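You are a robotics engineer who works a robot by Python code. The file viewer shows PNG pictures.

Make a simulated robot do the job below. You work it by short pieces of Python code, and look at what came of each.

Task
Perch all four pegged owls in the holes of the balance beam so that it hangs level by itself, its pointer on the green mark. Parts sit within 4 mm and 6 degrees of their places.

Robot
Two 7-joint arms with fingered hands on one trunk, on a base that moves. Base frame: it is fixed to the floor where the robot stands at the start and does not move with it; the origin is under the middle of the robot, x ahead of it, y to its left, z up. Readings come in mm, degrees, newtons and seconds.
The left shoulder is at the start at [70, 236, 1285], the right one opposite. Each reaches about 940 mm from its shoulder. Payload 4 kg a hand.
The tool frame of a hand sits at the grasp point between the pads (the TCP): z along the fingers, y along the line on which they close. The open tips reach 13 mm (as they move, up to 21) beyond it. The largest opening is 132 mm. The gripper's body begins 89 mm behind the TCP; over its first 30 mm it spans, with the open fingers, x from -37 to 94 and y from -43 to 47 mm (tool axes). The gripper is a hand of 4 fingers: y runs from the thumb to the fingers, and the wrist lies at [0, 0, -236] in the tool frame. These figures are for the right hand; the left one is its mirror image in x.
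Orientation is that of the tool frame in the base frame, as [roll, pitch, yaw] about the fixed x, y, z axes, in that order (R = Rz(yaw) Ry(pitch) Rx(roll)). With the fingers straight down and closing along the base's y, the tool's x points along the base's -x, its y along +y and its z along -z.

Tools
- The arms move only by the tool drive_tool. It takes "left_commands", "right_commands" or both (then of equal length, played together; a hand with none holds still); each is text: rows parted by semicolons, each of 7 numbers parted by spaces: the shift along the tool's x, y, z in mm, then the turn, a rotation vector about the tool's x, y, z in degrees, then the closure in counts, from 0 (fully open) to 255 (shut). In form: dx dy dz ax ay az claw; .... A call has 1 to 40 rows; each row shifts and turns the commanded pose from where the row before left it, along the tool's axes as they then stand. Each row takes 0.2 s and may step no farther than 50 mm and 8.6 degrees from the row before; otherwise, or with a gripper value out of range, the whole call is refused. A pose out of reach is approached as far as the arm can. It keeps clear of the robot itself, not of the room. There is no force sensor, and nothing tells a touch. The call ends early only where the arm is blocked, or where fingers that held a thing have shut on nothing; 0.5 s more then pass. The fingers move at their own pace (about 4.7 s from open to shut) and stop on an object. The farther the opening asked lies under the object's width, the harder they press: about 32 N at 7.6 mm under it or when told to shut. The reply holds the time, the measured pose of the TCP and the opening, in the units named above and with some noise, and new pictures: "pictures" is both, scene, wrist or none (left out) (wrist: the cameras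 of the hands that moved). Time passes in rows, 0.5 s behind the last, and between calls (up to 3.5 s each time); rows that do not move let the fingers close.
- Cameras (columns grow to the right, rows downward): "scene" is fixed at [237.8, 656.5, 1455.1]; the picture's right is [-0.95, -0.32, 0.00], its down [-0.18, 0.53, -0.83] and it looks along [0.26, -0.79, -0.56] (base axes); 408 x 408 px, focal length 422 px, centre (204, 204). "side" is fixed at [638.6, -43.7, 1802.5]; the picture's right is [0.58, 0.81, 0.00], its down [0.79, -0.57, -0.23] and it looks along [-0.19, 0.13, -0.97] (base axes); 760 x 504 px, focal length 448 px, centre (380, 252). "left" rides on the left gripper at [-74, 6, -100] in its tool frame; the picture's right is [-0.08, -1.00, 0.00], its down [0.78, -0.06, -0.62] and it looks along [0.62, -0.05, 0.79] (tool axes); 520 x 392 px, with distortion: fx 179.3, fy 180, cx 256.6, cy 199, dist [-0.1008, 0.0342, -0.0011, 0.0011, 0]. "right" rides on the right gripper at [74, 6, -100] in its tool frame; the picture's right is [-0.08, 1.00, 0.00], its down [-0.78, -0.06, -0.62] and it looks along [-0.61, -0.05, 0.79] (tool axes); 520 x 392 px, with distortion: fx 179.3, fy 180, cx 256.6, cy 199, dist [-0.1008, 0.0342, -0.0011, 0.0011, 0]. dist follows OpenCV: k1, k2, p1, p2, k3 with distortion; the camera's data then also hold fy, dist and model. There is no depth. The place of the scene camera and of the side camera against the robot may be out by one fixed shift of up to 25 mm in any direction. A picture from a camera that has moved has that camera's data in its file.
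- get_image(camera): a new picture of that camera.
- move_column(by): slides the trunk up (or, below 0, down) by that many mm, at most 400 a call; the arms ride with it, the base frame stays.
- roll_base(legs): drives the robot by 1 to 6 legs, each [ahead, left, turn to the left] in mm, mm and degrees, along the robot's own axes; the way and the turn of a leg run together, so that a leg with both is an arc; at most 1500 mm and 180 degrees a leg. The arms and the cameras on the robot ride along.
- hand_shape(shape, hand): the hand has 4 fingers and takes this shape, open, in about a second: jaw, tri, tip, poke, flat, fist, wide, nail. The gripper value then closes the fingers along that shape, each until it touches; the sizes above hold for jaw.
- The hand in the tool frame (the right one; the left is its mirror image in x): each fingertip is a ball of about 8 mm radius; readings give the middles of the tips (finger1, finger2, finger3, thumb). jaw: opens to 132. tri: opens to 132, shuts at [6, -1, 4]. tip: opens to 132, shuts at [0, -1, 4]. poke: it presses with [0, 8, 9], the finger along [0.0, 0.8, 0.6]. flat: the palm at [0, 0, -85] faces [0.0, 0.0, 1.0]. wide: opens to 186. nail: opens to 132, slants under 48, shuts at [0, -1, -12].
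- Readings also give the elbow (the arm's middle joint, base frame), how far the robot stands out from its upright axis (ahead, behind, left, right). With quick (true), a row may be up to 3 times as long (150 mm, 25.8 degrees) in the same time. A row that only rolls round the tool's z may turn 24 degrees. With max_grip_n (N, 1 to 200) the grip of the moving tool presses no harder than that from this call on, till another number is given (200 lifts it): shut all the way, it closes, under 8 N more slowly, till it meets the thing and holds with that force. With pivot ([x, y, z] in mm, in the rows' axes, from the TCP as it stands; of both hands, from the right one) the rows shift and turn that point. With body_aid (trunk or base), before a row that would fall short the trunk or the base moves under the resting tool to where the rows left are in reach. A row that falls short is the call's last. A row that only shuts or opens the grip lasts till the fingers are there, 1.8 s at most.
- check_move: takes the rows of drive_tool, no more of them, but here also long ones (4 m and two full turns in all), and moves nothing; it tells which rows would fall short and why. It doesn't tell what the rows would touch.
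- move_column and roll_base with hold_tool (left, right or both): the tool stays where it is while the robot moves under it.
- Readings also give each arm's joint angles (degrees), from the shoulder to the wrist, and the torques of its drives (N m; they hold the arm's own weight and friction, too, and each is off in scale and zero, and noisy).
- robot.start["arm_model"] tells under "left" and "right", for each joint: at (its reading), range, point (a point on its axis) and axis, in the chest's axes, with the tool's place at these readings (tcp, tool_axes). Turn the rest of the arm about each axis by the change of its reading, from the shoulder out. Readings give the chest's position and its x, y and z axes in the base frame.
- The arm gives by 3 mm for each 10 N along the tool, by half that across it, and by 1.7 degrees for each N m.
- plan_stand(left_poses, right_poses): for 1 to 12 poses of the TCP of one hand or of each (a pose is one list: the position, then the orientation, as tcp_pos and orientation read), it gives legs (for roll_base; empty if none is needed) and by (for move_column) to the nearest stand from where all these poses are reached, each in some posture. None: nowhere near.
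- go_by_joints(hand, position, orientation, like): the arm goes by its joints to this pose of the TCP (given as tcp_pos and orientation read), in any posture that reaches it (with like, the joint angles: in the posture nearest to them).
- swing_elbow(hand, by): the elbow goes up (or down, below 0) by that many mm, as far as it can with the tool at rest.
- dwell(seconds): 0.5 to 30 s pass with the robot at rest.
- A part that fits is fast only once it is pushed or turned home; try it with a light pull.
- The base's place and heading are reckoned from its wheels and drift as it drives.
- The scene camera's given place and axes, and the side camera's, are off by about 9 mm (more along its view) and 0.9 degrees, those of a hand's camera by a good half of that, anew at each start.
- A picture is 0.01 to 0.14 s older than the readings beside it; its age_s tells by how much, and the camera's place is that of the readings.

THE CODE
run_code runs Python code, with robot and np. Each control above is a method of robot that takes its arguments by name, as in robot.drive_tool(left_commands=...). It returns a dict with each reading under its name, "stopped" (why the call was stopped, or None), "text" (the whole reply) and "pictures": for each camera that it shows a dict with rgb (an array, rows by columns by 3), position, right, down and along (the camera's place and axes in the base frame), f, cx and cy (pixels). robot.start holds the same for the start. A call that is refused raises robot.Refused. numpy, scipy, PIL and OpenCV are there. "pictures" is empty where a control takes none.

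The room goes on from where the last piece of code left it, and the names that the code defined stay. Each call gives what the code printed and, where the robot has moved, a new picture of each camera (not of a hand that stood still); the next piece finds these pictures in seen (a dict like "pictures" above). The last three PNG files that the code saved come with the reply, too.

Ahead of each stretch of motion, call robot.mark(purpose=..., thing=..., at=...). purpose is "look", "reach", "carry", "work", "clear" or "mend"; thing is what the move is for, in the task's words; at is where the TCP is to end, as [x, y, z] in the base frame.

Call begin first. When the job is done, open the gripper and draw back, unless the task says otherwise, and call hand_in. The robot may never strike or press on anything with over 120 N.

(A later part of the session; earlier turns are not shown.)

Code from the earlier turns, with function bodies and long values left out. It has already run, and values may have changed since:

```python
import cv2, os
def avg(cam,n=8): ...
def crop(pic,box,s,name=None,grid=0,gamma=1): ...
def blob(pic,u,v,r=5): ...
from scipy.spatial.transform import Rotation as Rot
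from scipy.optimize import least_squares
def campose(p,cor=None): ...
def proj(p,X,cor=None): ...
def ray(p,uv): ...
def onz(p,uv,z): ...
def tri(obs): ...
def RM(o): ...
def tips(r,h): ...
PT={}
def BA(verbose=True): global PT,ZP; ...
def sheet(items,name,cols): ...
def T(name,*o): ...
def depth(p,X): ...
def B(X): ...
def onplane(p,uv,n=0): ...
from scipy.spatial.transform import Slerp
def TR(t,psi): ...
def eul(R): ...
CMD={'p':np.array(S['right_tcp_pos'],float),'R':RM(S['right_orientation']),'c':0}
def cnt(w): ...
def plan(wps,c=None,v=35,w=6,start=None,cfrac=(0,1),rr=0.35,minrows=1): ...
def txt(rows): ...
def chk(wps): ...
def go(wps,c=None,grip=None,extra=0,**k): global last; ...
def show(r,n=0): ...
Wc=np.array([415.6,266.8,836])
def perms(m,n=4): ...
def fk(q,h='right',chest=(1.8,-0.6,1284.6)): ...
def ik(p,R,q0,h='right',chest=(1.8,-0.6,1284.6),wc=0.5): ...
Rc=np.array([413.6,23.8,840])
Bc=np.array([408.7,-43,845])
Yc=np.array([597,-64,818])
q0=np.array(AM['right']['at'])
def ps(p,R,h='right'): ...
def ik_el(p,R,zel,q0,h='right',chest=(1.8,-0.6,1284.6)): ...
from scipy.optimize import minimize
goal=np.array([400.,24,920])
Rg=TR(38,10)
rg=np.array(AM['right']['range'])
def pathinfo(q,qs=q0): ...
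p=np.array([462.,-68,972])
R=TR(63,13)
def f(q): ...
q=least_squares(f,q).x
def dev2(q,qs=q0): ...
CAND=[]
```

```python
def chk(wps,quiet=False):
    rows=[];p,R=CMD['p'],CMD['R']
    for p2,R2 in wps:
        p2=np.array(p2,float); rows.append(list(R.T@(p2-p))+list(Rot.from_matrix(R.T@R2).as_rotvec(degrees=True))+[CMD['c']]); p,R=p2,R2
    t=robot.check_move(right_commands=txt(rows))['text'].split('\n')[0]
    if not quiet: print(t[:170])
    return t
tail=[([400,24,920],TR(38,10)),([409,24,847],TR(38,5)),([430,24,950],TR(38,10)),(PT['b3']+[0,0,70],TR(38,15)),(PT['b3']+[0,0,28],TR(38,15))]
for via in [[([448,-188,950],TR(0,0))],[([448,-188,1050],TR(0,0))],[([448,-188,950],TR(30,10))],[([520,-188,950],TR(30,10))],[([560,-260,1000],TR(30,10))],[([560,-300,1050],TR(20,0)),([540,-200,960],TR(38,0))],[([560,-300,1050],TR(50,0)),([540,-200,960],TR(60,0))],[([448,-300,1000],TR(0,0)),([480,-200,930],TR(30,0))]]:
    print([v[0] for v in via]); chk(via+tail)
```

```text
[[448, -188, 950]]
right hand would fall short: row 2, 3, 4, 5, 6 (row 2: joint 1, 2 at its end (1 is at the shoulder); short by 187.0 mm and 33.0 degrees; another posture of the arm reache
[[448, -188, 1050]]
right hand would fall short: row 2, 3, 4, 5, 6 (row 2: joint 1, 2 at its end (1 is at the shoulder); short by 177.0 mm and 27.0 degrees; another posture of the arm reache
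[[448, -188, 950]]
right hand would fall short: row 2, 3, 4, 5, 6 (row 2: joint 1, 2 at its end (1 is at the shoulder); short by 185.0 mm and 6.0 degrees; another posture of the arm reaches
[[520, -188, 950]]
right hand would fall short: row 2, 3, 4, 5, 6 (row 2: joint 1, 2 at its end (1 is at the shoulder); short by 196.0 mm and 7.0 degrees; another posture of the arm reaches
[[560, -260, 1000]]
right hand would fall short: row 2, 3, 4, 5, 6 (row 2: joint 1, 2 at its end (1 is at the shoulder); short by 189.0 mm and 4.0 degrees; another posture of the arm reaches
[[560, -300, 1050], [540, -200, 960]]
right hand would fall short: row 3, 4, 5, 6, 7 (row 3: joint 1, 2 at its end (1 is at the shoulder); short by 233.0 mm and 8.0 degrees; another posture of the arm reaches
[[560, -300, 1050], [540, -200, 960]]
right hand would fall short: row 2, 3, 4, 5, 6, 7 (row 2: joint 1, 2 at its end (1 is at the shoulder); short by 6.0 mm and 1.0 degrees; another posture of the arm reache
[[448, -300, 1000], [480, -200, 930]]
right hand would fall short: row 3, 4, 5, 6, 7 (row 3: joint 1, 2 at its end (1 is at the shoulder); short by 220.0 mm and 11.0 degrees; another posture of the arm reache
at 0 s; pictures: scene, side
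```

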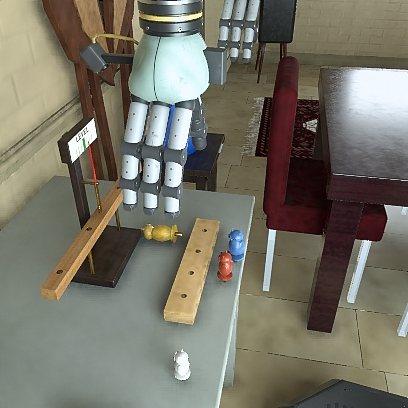

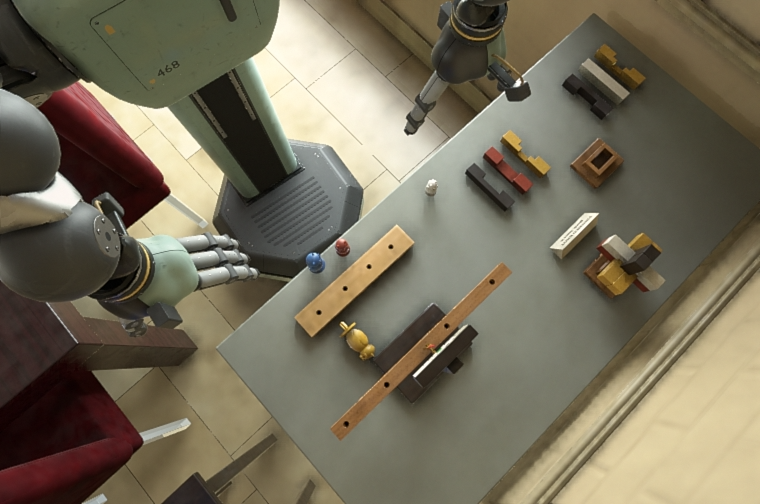

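```python
CAND=[]
for dmax,j4max,j2min,j6max in [(160,133,18,-35),(140,133,20,-20),(150,125,25,-25),(120,130,25,-12),(110,125,30,-8)]:
    def cost(q):
        path,dev,L,sink=pathinfo(q); a,b,pts=fk(q); s=np.linspace(0,1,len(path))[:,None]; dev=np.linalg.norm(path-(path[0]*(1-s)+path[-1]*s),axis=1).max()
        return L+np.linalg.norm(a-goal)+2*np.degrees(Rot.from_matrix(b@Rg.T).magnitude())+max(0,dev-dmax)**2+max(0,sink-20)**2+max(0,1000-a[2])**2
    bd=[(a+12,b-12) for a,b in rg]; bd[1]=(j2min,60); bd[5]=(-105,j6max); bd[4]=(-60,60); bd[3]=(20,j4max)
    s=minimize(cost,[-5,30,-50,124,50,-40,-110],bounds=bd,method='L-BFGS-B',options={'maxiter':80,'eps':1e-3})
    CAND.append(s.x)
robot.mark(purpose='reach',thing='red owl',at=[409,23,847])
for q in CAND:
    p,R,pts=fk(q); R=Rot.from_matrix(R).as_matrix(); print(q.round(0),p,R[:,2])
    try:
        r=robot.go_by_joints(hand='right',position=p.tolist(),orientation=eul(R).tolist(),like=q.tolist())
        CMD.update(p=p,R=R); last=r; print(r['text']); show(r); break
    except robot.Refused as ex: print('refused',ex)
```

```text
[  -6.   18.  -53.  133.   60.  -35. -112.] [502.73 -87.92 999.76] [ 0.96  0.07 -0.26]
refused it found no way there; nothing moved
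[ -13.   20.  -53.  133.   60.  -20. -112.] [ 478.71 -113.26  999.84] [ 0.99 -0.   -0.14]
refused it found no way there; nothing moved
[  1.  30. -55. 125.  60. -25. -95.] [ 544.73 -146.2   999.85] [ 1.   -0.   -0.08]
clock: 5.6
left_tcp_pos: [411.4, 257.2, 1195.7]
left_orientation: [179.9, 0.0, -179.9]
left_width: 131.7
left_shape: jaw
left_fingertips: [[-23.0, 74.5, 4.8], [0.5, 74.2, 5.2], [22.8, 73.9, 4.2], [-0.6, -75.9, 4.1]]
left_joint angles: [-13.7, 142.8, 34.7, 124.6, -62.2, 45.7, -110.0]
left_joint torques: [9.24, 3.96, 5.57, -5.53, -0.02, 0.05, -0.12]
left_elbow: [164.0, 430.5, 1559.0]
right_tcp_pos: [545.7, -146.4, 1000.5]
right_orientation: [-129.2, 82.9, -129.5]
right_width: 131.9
right_shape: jaw
right_fingertips: [[22.8, 74.3, 4.9], [0.1, 73.5, 5.4], [-23.0, 73.8, 5.4], [0.0, -75.1, 4.4]]
right_joint angles: [0.8, 30.2, -54.9, 125.8, 60.7, -24.8, -95.9]
right_joint torques: [5.95, 1.5, 4.1, 8.13, 0.13, 0.89, 0.01]
right_elbow: [93.7, -387.9, 972.8]
trunk travel left (down, up): [-764.0, 176.0]
robot x, y, heading: [-0.9, 0.2, 0.1]
stands out: [562.0, 288.0, 513.0, 467.0]
chest position: [3.8, 0.3, 1284.0]
chest axes: [[1.0, 0.0, -0.0021], [0.0, 1.0, -0.0003], [0.0021, 0.0003, 1.0]]
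rows 0 t 5.6 stop None tcp [545.7, -146.4, 1000.5] cmd [ 544.73 -146.2   999.85] dR [-0.2  -0.02 -0.31] w 131.9
  tips [[22.8, 74.3, 4.9], [0.1, 73.5, 5.4], [-23.0, 73.8, 5.4], [0.0, -75.1, 4.4]] 
  q [0.8, 30.2, -54.9, 125.8, 60.7, -24.8, -95.9] tau [5.95, 1.5, 4.1, 8.13, 0.13, 0.89, 0.01] elbow [93.7, -387.9, 972.8] chest [3.8, 0.3, 1284.0]
at 6 s; pictures: scene, right, side
```

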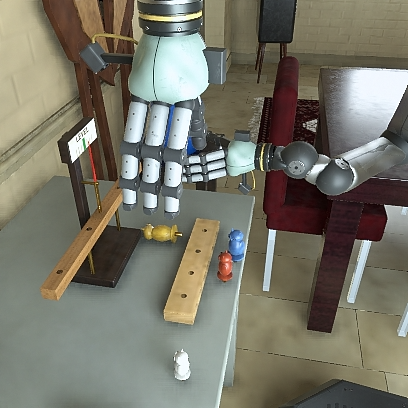

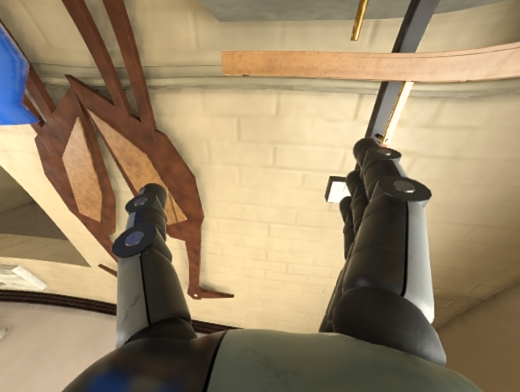

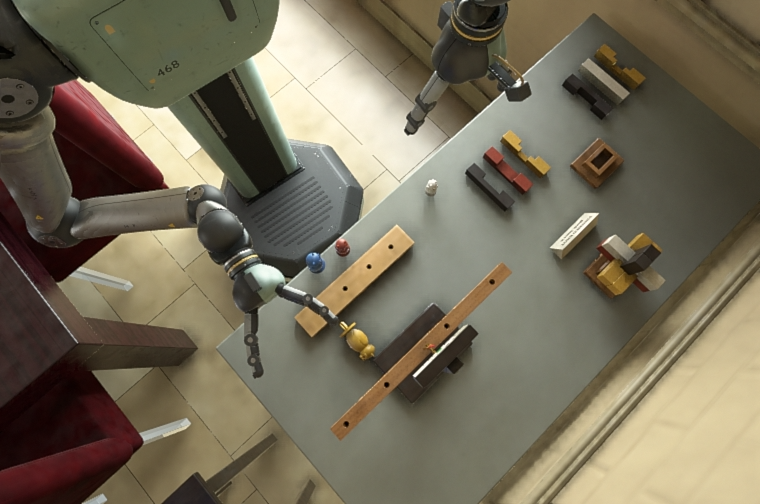

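```python
def snap(cam='right',n=6):
    p=avg(cam,n); p['cam']=cam; p['cmd']=dict(CMD); return p
ps_=[robot.get_image(camera='right')['pictures']['right'] for i in range(4)]
for p in ps_: print(p['position'],p['along']*100,p['right']*100)
V1=snap(); SD1=snap('side',3); SC1=snap('scene',3); R1=last
crop(V1,(200,0,520,210),4,'a.png',10)
crop(SD1,(200,230,380,390),6,'b.png',10,0.7)
print('R'); chk(tail)
pre=[([400,24,920],TR(40,10))]
for t,psi in [(38,0),(40,5),(45,0),(45,5)]:
    R=TR(t,psi); print(t,psi); chk([(Rc+[-35,0,75],R),(Rc-8*R[:,2],R),(Rc+[15,0,120],R),(PT['b3']+[-40,0,80],TR(t,12)),(PT['b3']+[0,0,28],TR(t,12))])
print('W'); chk(tail+[(Wc+[-30,-20,90],TR(35,40)),(Wc,TR(35,40)),(Wc+[0,0,100],TR(35,40)),([600,-100,1010],TR(35,25)),(PT['b1']+[0,0,28],TR(35,25))])
print('B'); chk(tail+[(Bc+[-30,-10,90],TR(42,25)),(Bc,TR(42,25)),(Bc+[0,0,100],TR(42,25)),([580,180,1010],TR(42,30)),(PT['b4']+[0,0,80],TR(42,30)),(PT['b4']+[0,0,28],TR(42,30))])
for t in (-10,-5,0):
    print('Y',t); chk(tail+[([560,-64,1000],TR(30,7.5)),(Yc+[0,0,80],TR(t+10,7.5)),(Yc+[0,0,30],TR(t,7.5)),(Yc,TR(t,7.5)),(Yc+[-10,0,60],TR(t+8,7.5)),([600,-64,1020],TR(85,7.5)),(PT['b2']+[0,0,35],TR(85,7.5))])
```

```text
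[ 438.7 -147.2  934.4] [83.31  0.64 55.31] [ 0.43 99.98 -1.8 ]
[ 438.7 -147.2  934.4] [83.31  0.64 55.31] [ 0.43 99.98 -1.8 ]
[ 438.7 -147.2  934.4] [83.31  0.64 55.31] [ 0.43 99.98 -1.8 ]
[ 438.7 -147.2  934.4] [83.31  0.64 55.31] [ 0.43 99.98 -1.8 ]
R
right hand would fall short: row 1, 2, 3, 4, 5 (row 1: the arm would meet the robot's body; short by 88.0 mm and 18.0 degrees; another posture of the arm reaches the last
38 0
right hand would fall short: row 1, 2, 3, 4, 5 (row 1: the arm would meet the robot's body; short by 136.0 mm and 26.0 degrees; another posture of the arm reaches the las
40 5
right hand would fall short: row 1, 2, 3, 4, 5 (row 1: the arm would meet the robot's body; short by 135.0 mm and 25.0 degrees; another posture of the arm reaches the las
45 0
right hand would fall short: row 1, 2, 3, 4, 5 (row 1: the arm would meet the robot's body; short by 131.0 mm and 21.0 degrees; another posture of the arm reaches the las
45 5
right hand would fall short: row 1, 2, 3, 4, 5 (row 1: the arm would meet the robot's body; short by 127.0 mm and 21.0 degrees; another posture of the arm reaches the las
W
right hand would fall short: row 1, 2, 3, 4, 5, 6, 7, 8, 9, 10 (row 1: the arm would meet the robot's body; short by 88.0 mm and 18.0 degrees; another posture of the arm 
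B
right hand would fall short: row 1, 2, 3, 4, 5, 6, 7, 8, 9, 10, 11 (row 1: the arm would meet the robot's body; short by 88.0 mm and 18.0 degrees; another posture of the 
Y -10
right hand would fall short: row 1, 2, 3, 4, 5, 6, 7, 8, 9, 10, 11 (row 1: the arm would meet the robot's body; short by 88.0 mm and 18.0 degrees; another posture of the 
Y -5
right hand would fall short: row 1, 2, 3, 4, 5, 6, 7, 8, 9, 10, 11 (row 1: the arm would meet the robot's body; short by 88.0 mm and 18.0 degrees; another posture of the 
Y 0
right hand would fall short: row 1, 2, 3, 4, 5, 6, 7, 8, 9, 10, 11 (row 1: the arm would meet the robot's body; short by 88.0 mm and 18.0 degrees; another posture of the
at 6 s; pictures: scene, side, a.png, b.png
```

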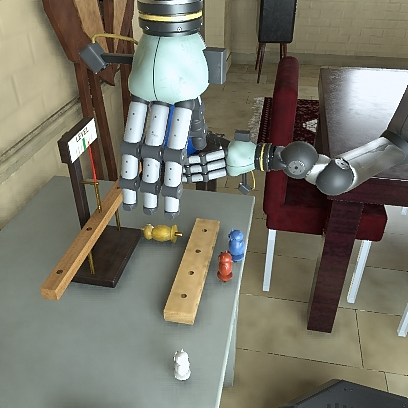

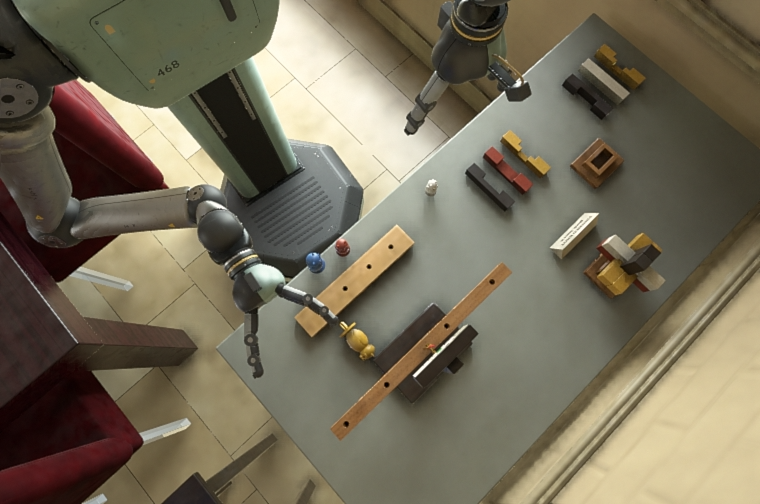

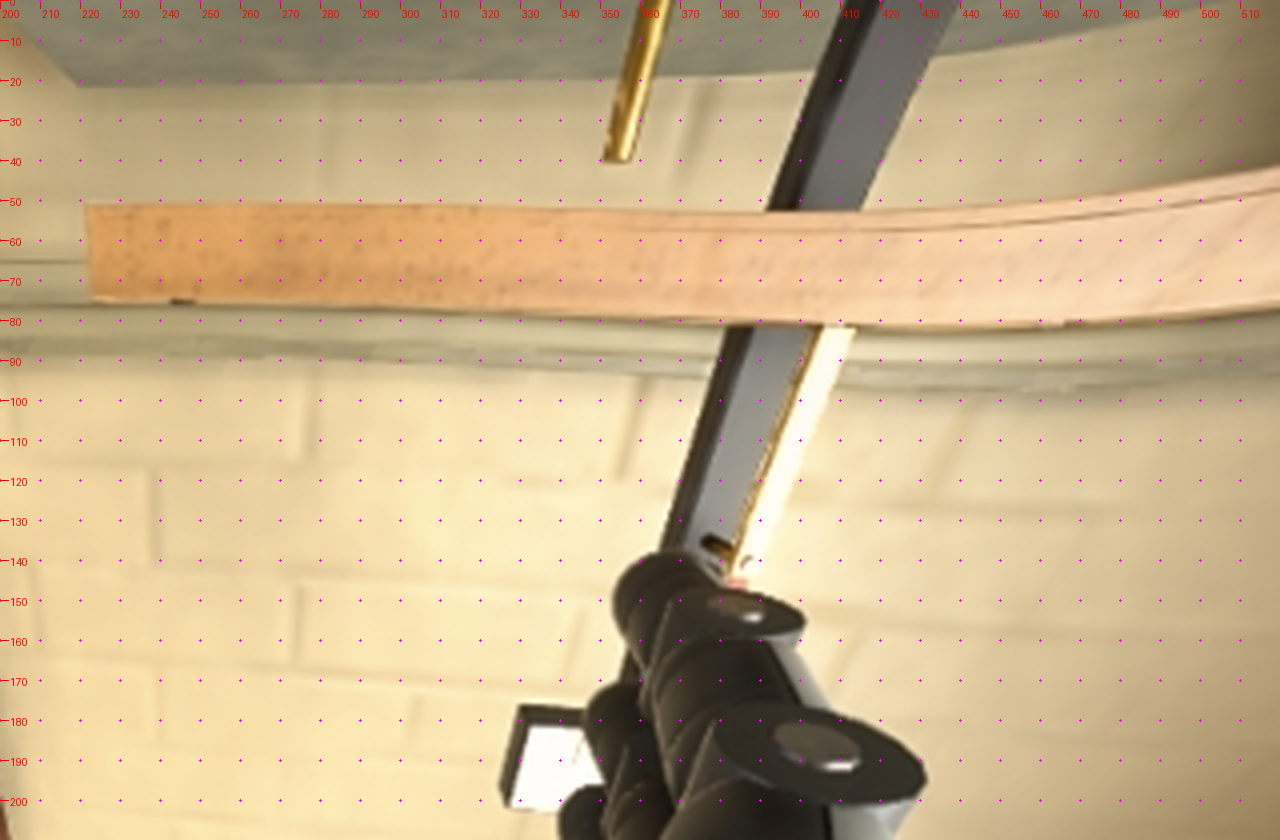

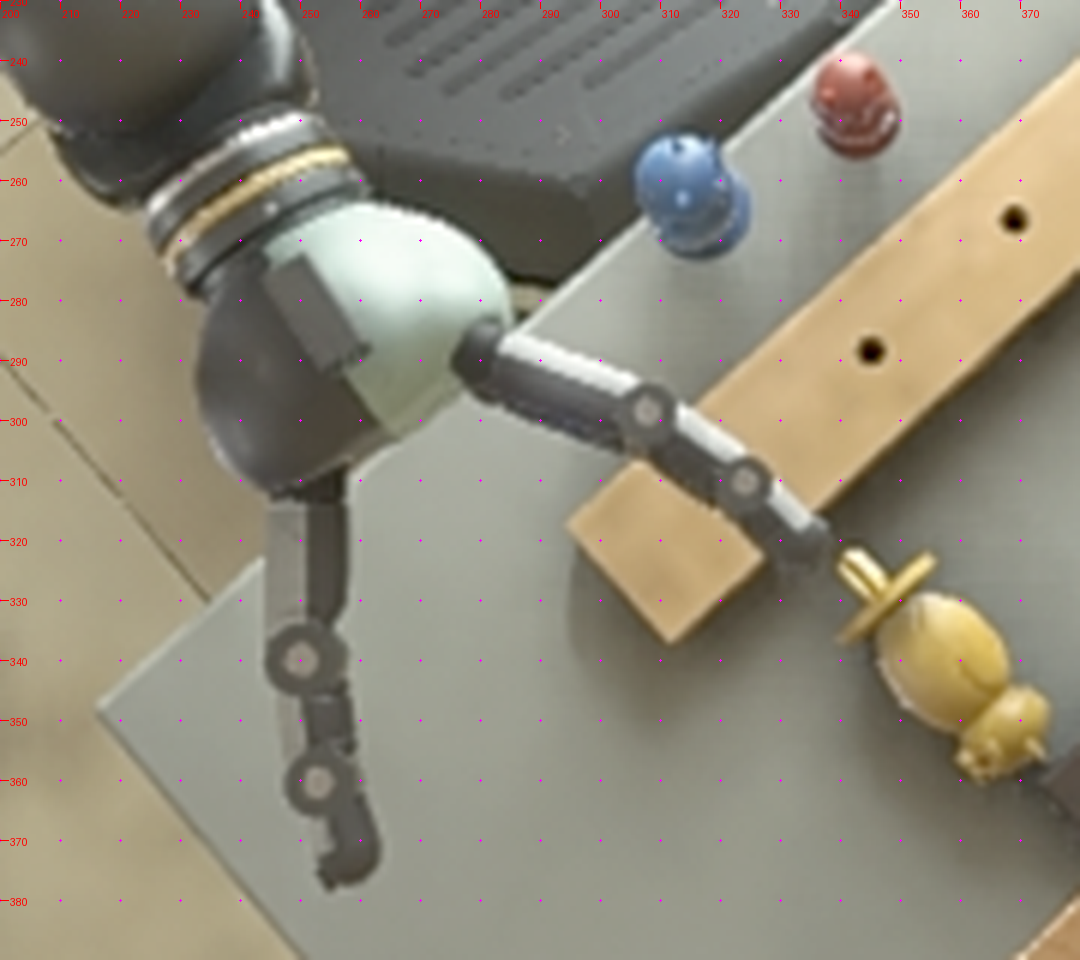

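```python
print('stop top',B(onplane(V1,(354.2,40.3))),'beam bottom',B(onplane(V1,(221.3,51),-13.6)),'top',B(onplane(V1,(222.7,73.8),-13.6)),'b1',B(onplane(V1,(245.7,75.2))),'pivot',B(onplane(V1,(384,139))))
def short(t):
    if t.startswith('every'): return 'ok'
    import re
    return t[t.index('row'):t.index('degrees')].replace('the arm would meet the robot\'s','').replace('(1 is at the shoulder)','')
for t in (25,32,40):
    for psi in (0,20,40):
        R=TR(t,psi)
        print(t,psi,(Rc-244*R[:,2]).round(0),short(chk([([490,-40,960],TR(t+10,psi)),(Rc+[0,0,70],R),(Rc-8*R[:,2],R)],True)))
for z in (1000,1050,1100,1150):
    for y in (-80,20):
        R=TR(45,20); w=np.array([400,y,z]); w2=np.array([200,y,z])
        print(z,y,short(chk([(w+236*R[:,2],R),(w2+236*R[:,2],R)],True)))
```

```text
stop top [-71.28   0.   884.79] beam bottom [-226.66  -13.6   897.57] top [-226.57  -13.6   921.41] b1 [-199.29    0.    922.45] pivot [  2.51  -0.   993.36]
25 0 [ 310.   24. 1061.] row 1, 2, 3 (row 1:  body; short by 52.0 mm and 21.0 
25 20 [ 317.  -11. 1061.] row 1, 2, 3 (row 1:  body; short by 41.0 mm and 17.0 
25 40 [ 335.  -42. 1061.] ok
32 0 [ 284.   24. 1047.] row 1, 2, 3 (row 1:  body; short by 40.0 mm and 13.0 
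32 20 [ 292.  -20. 1047.] ok
32 40 [ 315.  -59. 1047.] ok
40 0 [ 257.   24. 1027.] row 1, 2, 3 (row 1:  body; short by 27.0 mm and 7.0 
40 20 [ 266.  -30. 1027.] ok
40 40 [ 293.  -77. 1027.] ok
1000 -80 ok
1000 20 ok
1050 -80 ok
1050 20 ok
1100 -80 row 2 (row 2: joint 4 at its end ; short by 11.0 mm and 0.0 
1100 20 ok
1150 -80 row 2 (row 2: joint 4 at its end ; short by 61.0 mm and 0.0 
1150 20 ok
at 6 s; pictures: scene, side
```

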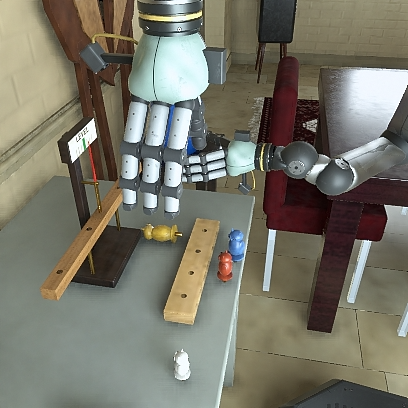

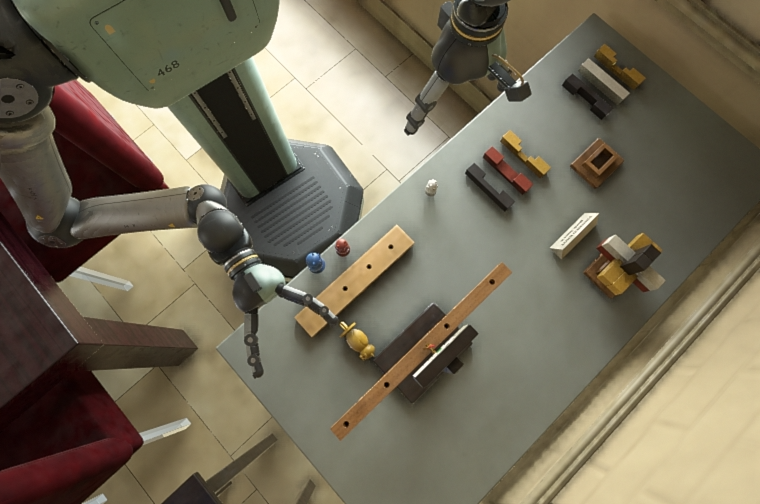

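```python
for t in (38,42,46,50):
    for psi in (0,5,10,15):
        R=TR(t,psi)
        print(t,psi,short(chk([([440,-10,965],TR(t+15,psi+5)),(Rc+[-35,0,65],R),(Rc-8*R[:,2],R),(Rc+[5,0,60],R),([520,50,970],TR(t,20)),(PT['b3']+[-20,0,70],TR(t,15)),(PT['b3']+[0,0,28],TR(t,15))],True)))
st=[(PT['b3']+[-60,0,80],TR(42,15))]
for t,psi in [(35,40),(40,40),(40,50)]:
    print('W',t,psi,short(chk(st+[(Wc+[-10,-30,100],TR(t,psi)),(Wc,TR(t,psi)),(Wc+[0,0,100],TR(t,psi)),([600,-100,1010],TR(t,25)),(PT['b1']+[0,0,100],TR(t,25)),(PT['b1']+[0,0,0],TR(t,25))],True)))
for t,psi in [(42,25),(45,25),(45,35)]:
    print('B',t,psi,short(chk(st+[(Bc+[-30,-10,90],TR(t,psi)),(Bc,TR(t,psi)),(Bc+[0,0,100],TR(t,psi)),([580,180,1010],TR(t,30)),(PT['b4']+[0,0,110],TR(t,30)),(PT['b4']+[0,0,0],TR(t,30))],True)))
for t in (-10,-5,0,5,10):
    print('Y',t,short(chk(st+[([560,-64,1000],TR(40,7.5)),(Yc+[0,0,80],TR(t+20,7.5)),(Yc+[0,0,30],TR(t+5,7.5)),(Yc+[0,0,8],TR(t,7.5)),(Yc+[-10,0,60],TR(t+15,7.5)),([600,-64,1020],TR(90+t,7.5)),(PT['b2']+[0,0,35],TR(90+t,7.5))],True)))
```

```text
38 0 row 1, 2, 3, 4, 5, 6, 7 (row 1:  body; short by 45.0 mm and 8.0 
38 5 row 1, 2, 3, 4, 5, 6, 7 (row 1:  body; short by 41.0 mm and 8.0 
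38 10 row 1, 2, 3, 4, 5, 6, 7 (row 1:  body; short by 41.0 mm and 8.0 
38 15 row 2, 3, 4, 5, 6, 7 (row 2:  body; short by 93.0 mm and 16.0 
42 0 row 1, 2, 3, 4, 5, 6, 7 (row 1:  body; short by 60.0 mm and 10.0 
42 5 row 1, 2, 3, 4, 5, 6, 7 (row 1:  body; short by 53.0 mm and 10.0 
42 10 row 1, 2, 3, 4, 5, 6, 7 (row 1:  body; short by 45.0 mm and 8.0 
42 15 row 1, 2, 3, 4, 5, 6, 7 (row 1:  body; short by 30.0 mm and 6.0 
46 0 row 1, 2, 3, 4, 5, 6, 7 (row 1:  body; short by 53.0 mm and 7.0 
46 5 row 1, 2, 3, 4, 5, 6, 7 (row 1:  body; short by 45.0 mm and 7.0 
46 10 row 1, 2, 3, 4, 5, 6, 7 (row 1:  body; short by 34.0 mm and 5.0 
46 15 row 2, 3, 4, 5, 6, 7 (row 2:  body; short by 94.0 mm and 16.0 
50 0 row 1, 2, 3, 4, 5, 6, 7 (row 1:  body; short by 43.0 mm and 5.0 
50 5 row 1, 2, 3, 4, 5, 6 (row 1:  body; short by 30.0 mm and 4.0 
50 10 row 1, 2, 3, 4, 6 (row 1:  body; short by 14.0 mm and 2.0 
50 15 row 2, 6 (row 2:  body; short by 70.0 mm and 12.0 
W 35 40 row 2, 3, 4, 5, 7 (row 2:  body; short by 22.0 mm and 2.0 
W 40 40 row 2, 5, 7 (row 2:  body; short by 22.0 mm and 2.0 
W 40 50 row 2, 5 (row 2:  body; short by 121.0 mm and 16.0 
B 42 25 row 2, 5 (row 2: joint 4, 5 at its end ; short by 13.0 mm and 0.0 
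B 45 25 row 2 (row 2: joint 4 at its end ; short by 21.0 mm and 1.0 
B 45 35 row 2, 3, 4, 5 (row 2:  body; short by 27.0 mm and 2.0 
Y -10 ok
Y -5 ok
Y 0 ok
Y 5 ok
Y 10 ok
at 6 s; pictures: scene, side
```

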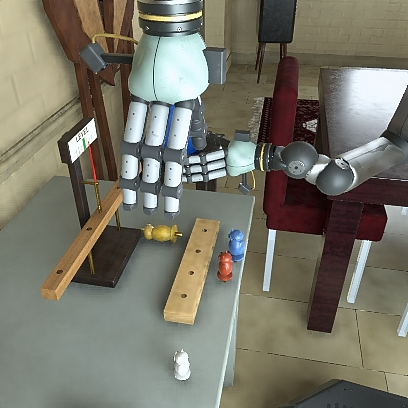

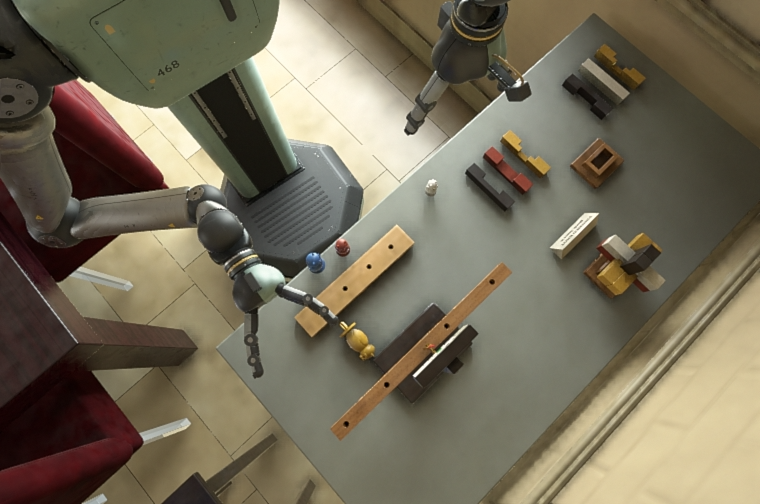

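```python
import time,re
def jac(q):
    a,b,_=fk(q); J=np.zeros((6,7))
    for i in range(7):
        d=np.array(q,float); d[i]+=.01; a2,b2,_=fk(d); J[:3,i]=(a2-a)/.01; J[3:,i]=5*np.degrees(cv2.Rodrigues(b2@b.T)[0].ravel())/.01
    return a,b,J
def trace(wps,q=None,n=10):
    q=np.array(last['right_joint angles'],float) if q is None else q; p0,R0=CMD['p'],CMD['R']; out=[]
    for p1,R1_ in wps:
        p1=np.array(p1,float); sl=Slerp([0,1],Rot.from_matrix([R0,R1_])); o=[]
        for s in np.linspace(0,1,n+1)[1:]:
            p,R=p0+(p1-p0)*s,sl(s).as_matrix()
            for it in range(2):
                a,b,J=jac(q); e=np.r_[p-a,5*np.degrees(cv2.Rodrigues(R@b.T)[0].ravel())]; q=q+np.linalg.pinv(J)@e
            o.append((np.linalg.norm(p-p1),q.copy()))
        out.append(o); p0,R0=p1,R1_
    return out
def probe(wps):
    t0=time.time(); t=chk(wps,True); o=trace(wps)
    if t.startswith('every'):
        for k in o: q=k[-1][1]; pts=fk(q)[2]; print('   ok',q.round(0),pts[3].round(0),pts[5].round(0))
    else:
        i=int(re.search(r'\(row (\d+)',t).group(1))-1; d=float(re.search(r'short by ([\d.]+)',t).group(1))
        q=min(o[i],key=lambda x:abs(x[0]-d))[1]; pts=fk(q)[2]; print('STOP',short(t)[-50:],q.round(0),pts[3].round(0),pts[5].round(0))
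probe([([400,24,920],TR(38,10))])
probe([([440,-10,965],TR(57,10))])
probe([([440,-10,965],TR(65,10))])
probe([([490,-40,960],TR(35,0))])
probe([([490,-40,960],TR(35,20))])
probe([([490,-40,960],TR(50,20)),(Rc+[0,0,70],TR(40,20)),(Rc,TR(40,20))])
probe(st+[(Wc+[-10,-30,100],TR(35,40))])
probe(st+[(Wc+[-10,-30,100],TR(40,50))])
probe(st+[(Bc+[-30,-10,90],TR(45,35))])
```

```text
STOP row 1 (row 1:  body; short by 88.0 mm and 18.0  [  -5.    3.  -58.  132.   82.  -46. -139.] [  56. -230.  936.] [ 261.  -60. 1081.]
STOP row 1 (row 1:  body; short by 53.0 mm and 10.0  [  -4.   12.  -60.  133.   73.  -41. -124.] [  62. -281.  939.] [ 258.  -75. 1074.]
STOP row 1 (row 1:  body; short by 30.0 mm and 4.0  [  -5.   14.  -63.  132.   69.  -35. -118.] [  52. -294.  941.] [ 242.  -67. 1057.]
STOP row 1 (row 1:  body; short by 52.0 mm and 21.0  [   4.   -2.  -49.  129.   91.  -53. -149.] [ 114. -200.  941.] [ 318.  -80. 1111.]
STOP row 1 (row 1:  body; short by 41.0 mm and 17.0  [  13.    3.  -50.  130.  108.  -71. -168.] [ 165. -233.  950.] [ 328. -107. 1123.]
   ok [   7.   20.  -52.  133.   51.  -75. -105.] [ 129. -330.  954.] [ 320. -102. 1112.]
   ok [  52.   23. -110.  129.   67.  -92.  -63.] [ 325. -344. 1075.] [ 271.  -28. 1091.]
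   ok [ 28.  24. -92. 120.  62. -77. -77.] [ 221. -349.  992.] [ 271.  -28. 1021.]
STOP row 2 (row 2:  body; short by 22.0 mm and 2.0  [  23.  -25.  -69.   91.  113.  -82. -168.] [ 199.  -61. 1013.] [ 317.  139. 1135.]
STOP row 2 (row 2:  body; short by 121.0 mm and 16.0  [  24.  -17.  -59.   99.   88.  -82. -149.] [ 215. -108.  995.] [ 381.   82. 1149.]
STOP row 2 (row 2:  body; short by 27.0 mm and 2.0  [  -8.  -36.  -17.  141.  124.  -72. -254.] [  63.  -23. 1009.] [ 262. -129. 1109.]
at 6 s; pictures: scene, side
```

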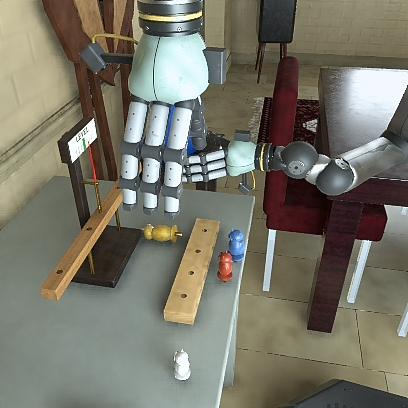

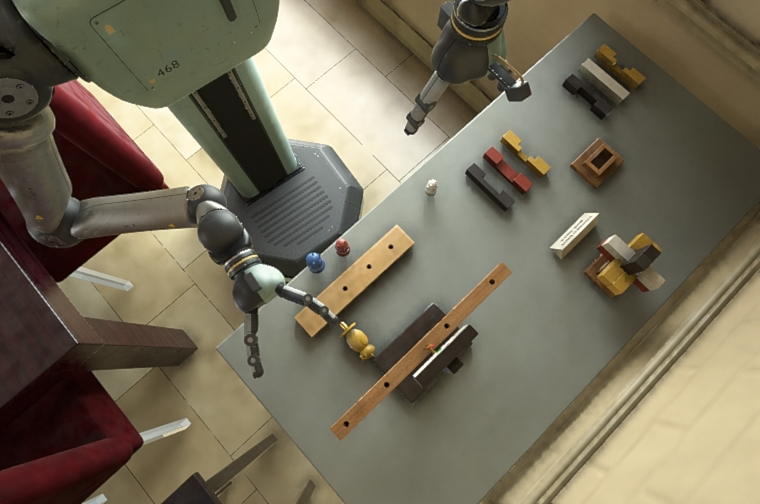

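```python
def chkrows(wps,c=None,**k):
    rows,end,_=plan(wps,c,**k); t=robot.check_move(right_commands=txt(rows))['text'].split('\n')[0]; return short(t)
R=TR(40,20)
wps=[([490,-45,965],TR(50,20)),(Rc+[-8,-3,80],R)]
a=chkrows(wps,cnt(43),minrows=15); print(a)
for psi in (20,15,10): print(psi,short(chk(wps+[(Rc-8*R[:,2],TR(40,psi))],True)))
if a=='ok':
    robot.mark(purpose='reach',thing='red owl',at=[409,22,846])
    go(wps,cnt(43),minrows=15,cfrac=(0,.05))
    V2=snap(n=10); SD2=snap('side',3); SC2=snap('scene',3); R2=last
```

```text
ok
20 ok
15 ok
10 ok
rows 15 t 9.2 stop None tcp [406.5, 20.3, 918.6] cmd [405.6  20.8 920. ] dR [ 0.1  -0.28  0.1 ] w 43.4
  tips [[23.4, 28.8, 5.8], [0.1, 28.7, 5.5], [-22.5, 29.1, 4.8], [0.3, -31.3, 2.5]] 
  q [55.3, 24.9, -111.0, 132.8, 57.2, -93.3, -52.5] tau [11.7, -0.53, 7.81, 5.72, 0.51, 0.45, 0.0] elbow [329.9, -353.6, 1091.5] chest [3.4, 1.4, 1283.9]
at 9 s; pictures: scene, right, side
```

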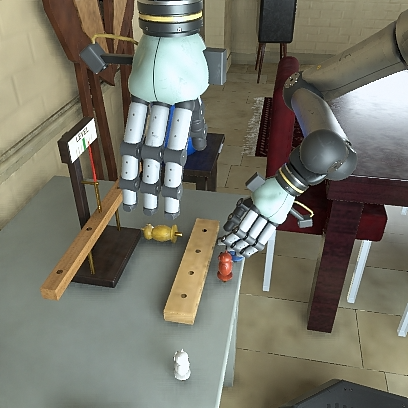

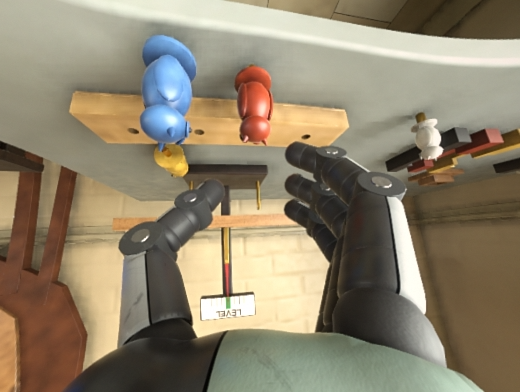

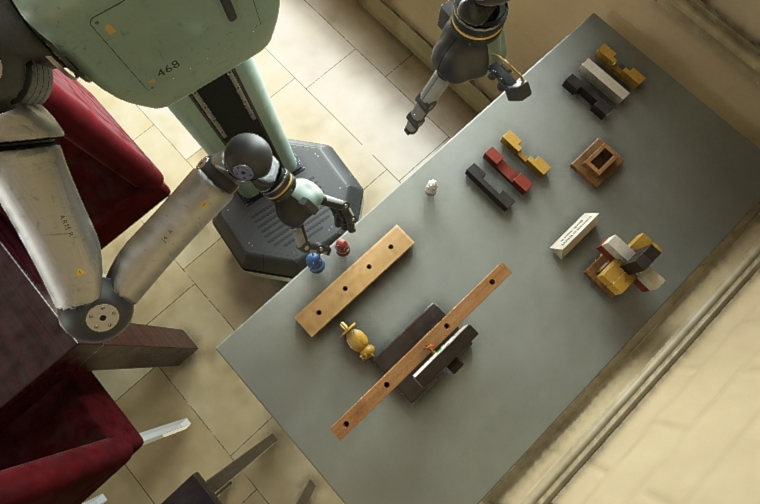

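```python
crop(V2,(120,20,320,190),6,'a.png',10)
crop(SD2,(280,185,380,285),10,'b.png',10,0.7)
crop(V2,(100,130,440,340),4,'c.png',10,0.7)
```

```text
at 9 s; pictures: a.png, b.png, c.png
```

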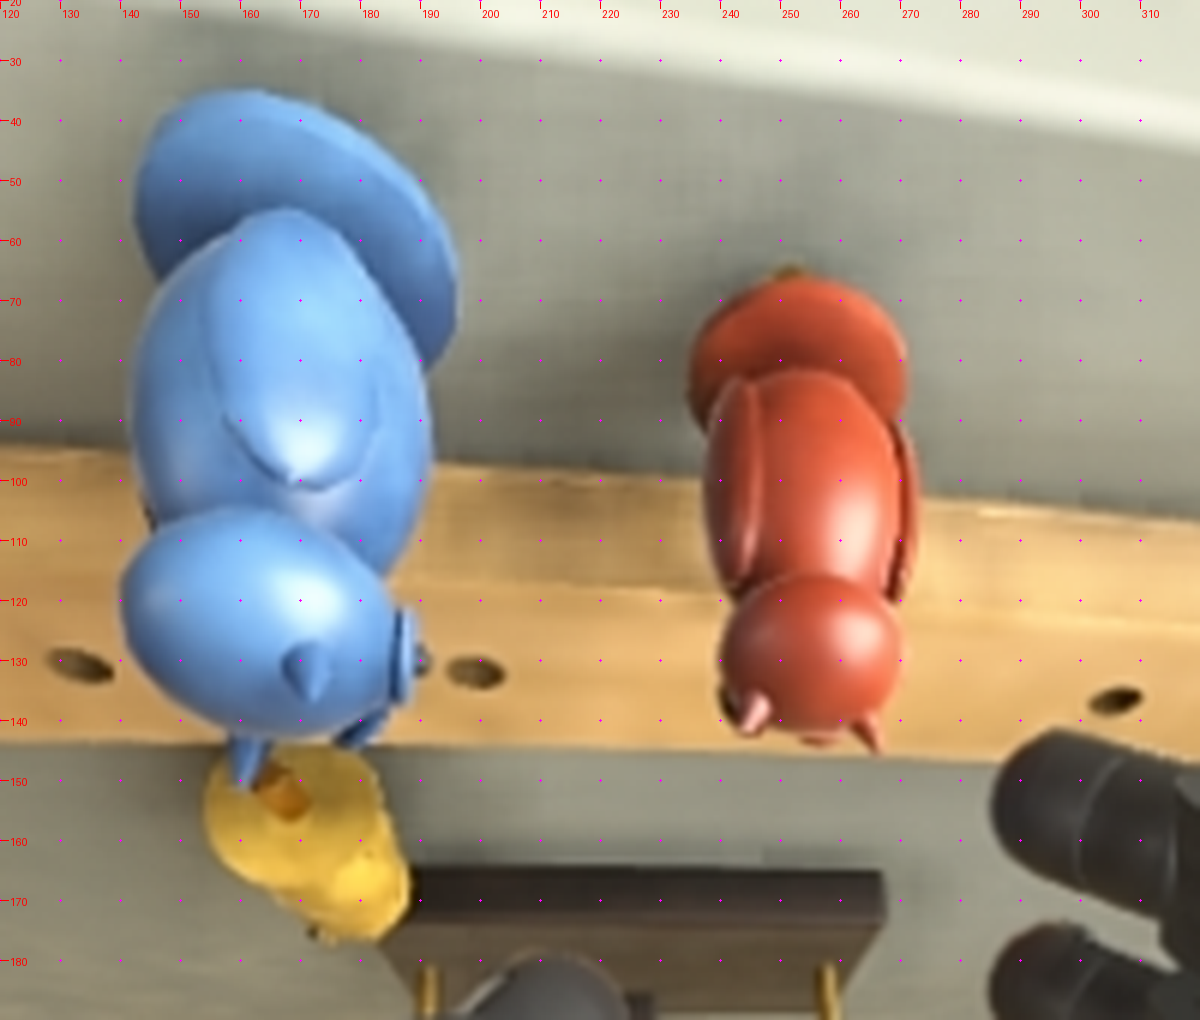

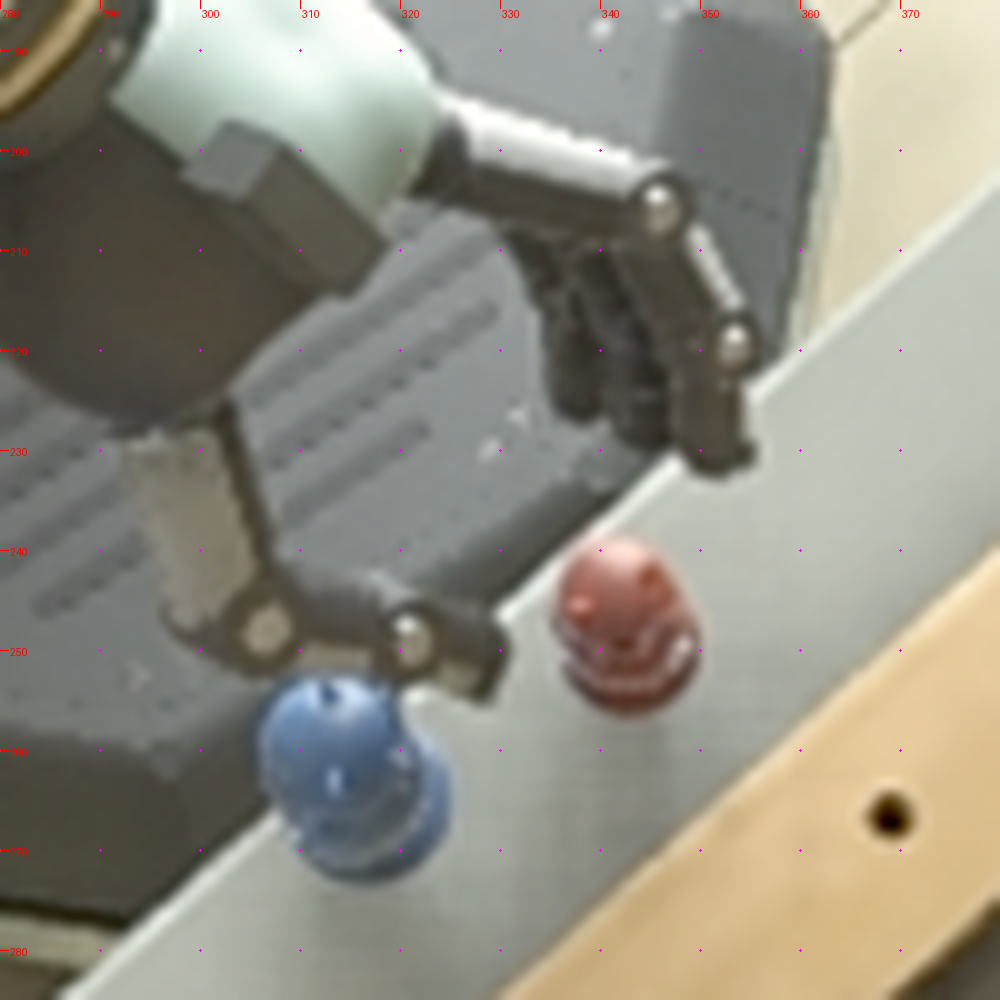

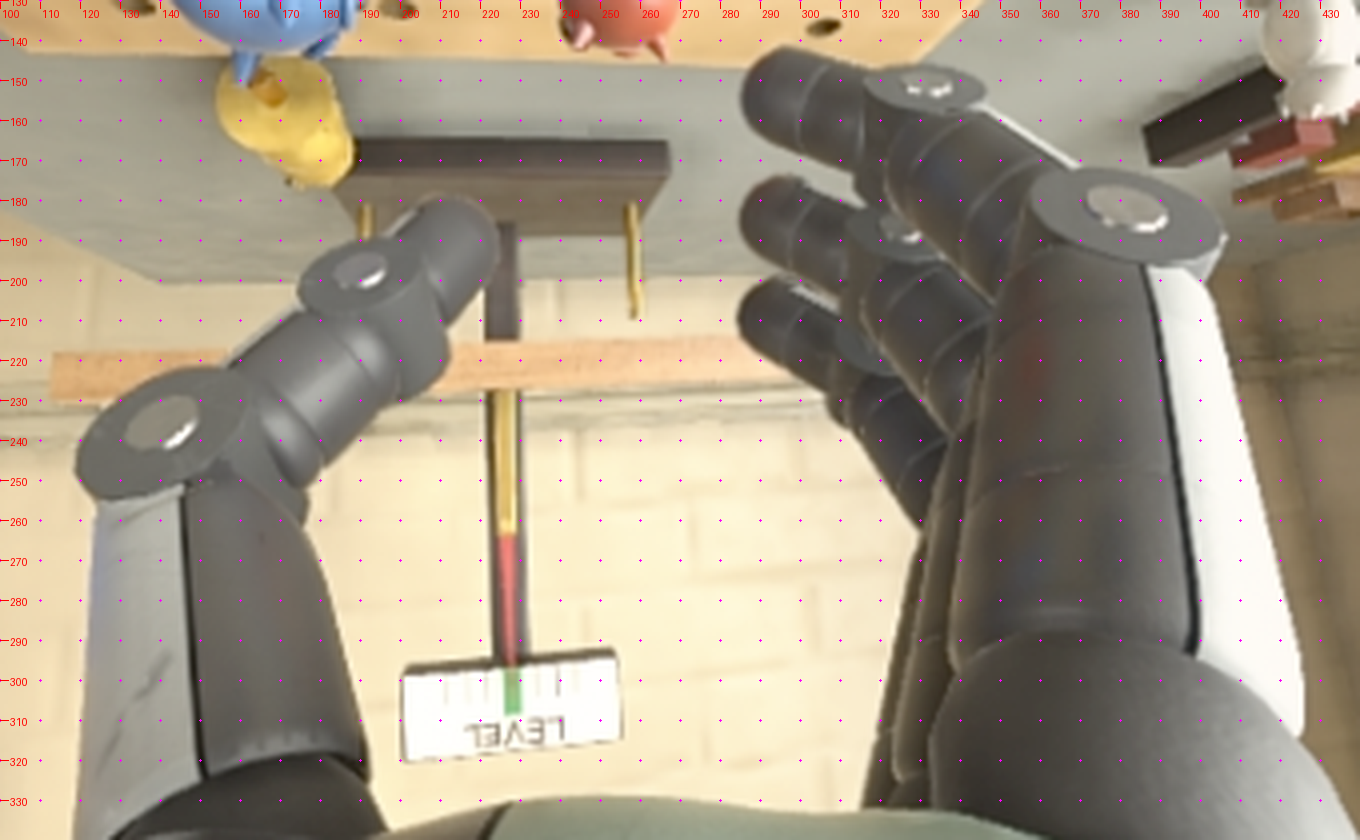

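```python
crop(V2,(290,90,470,180),7,'a.png',10)
crop(SC2,(200,165,320,290),8,'b.png',10,0.7)
crop(V2,(60,80,200,240),7,'c.png',10,0.9)
```

```text
at 9 s; pictures: a.png, b.png, c.png
```

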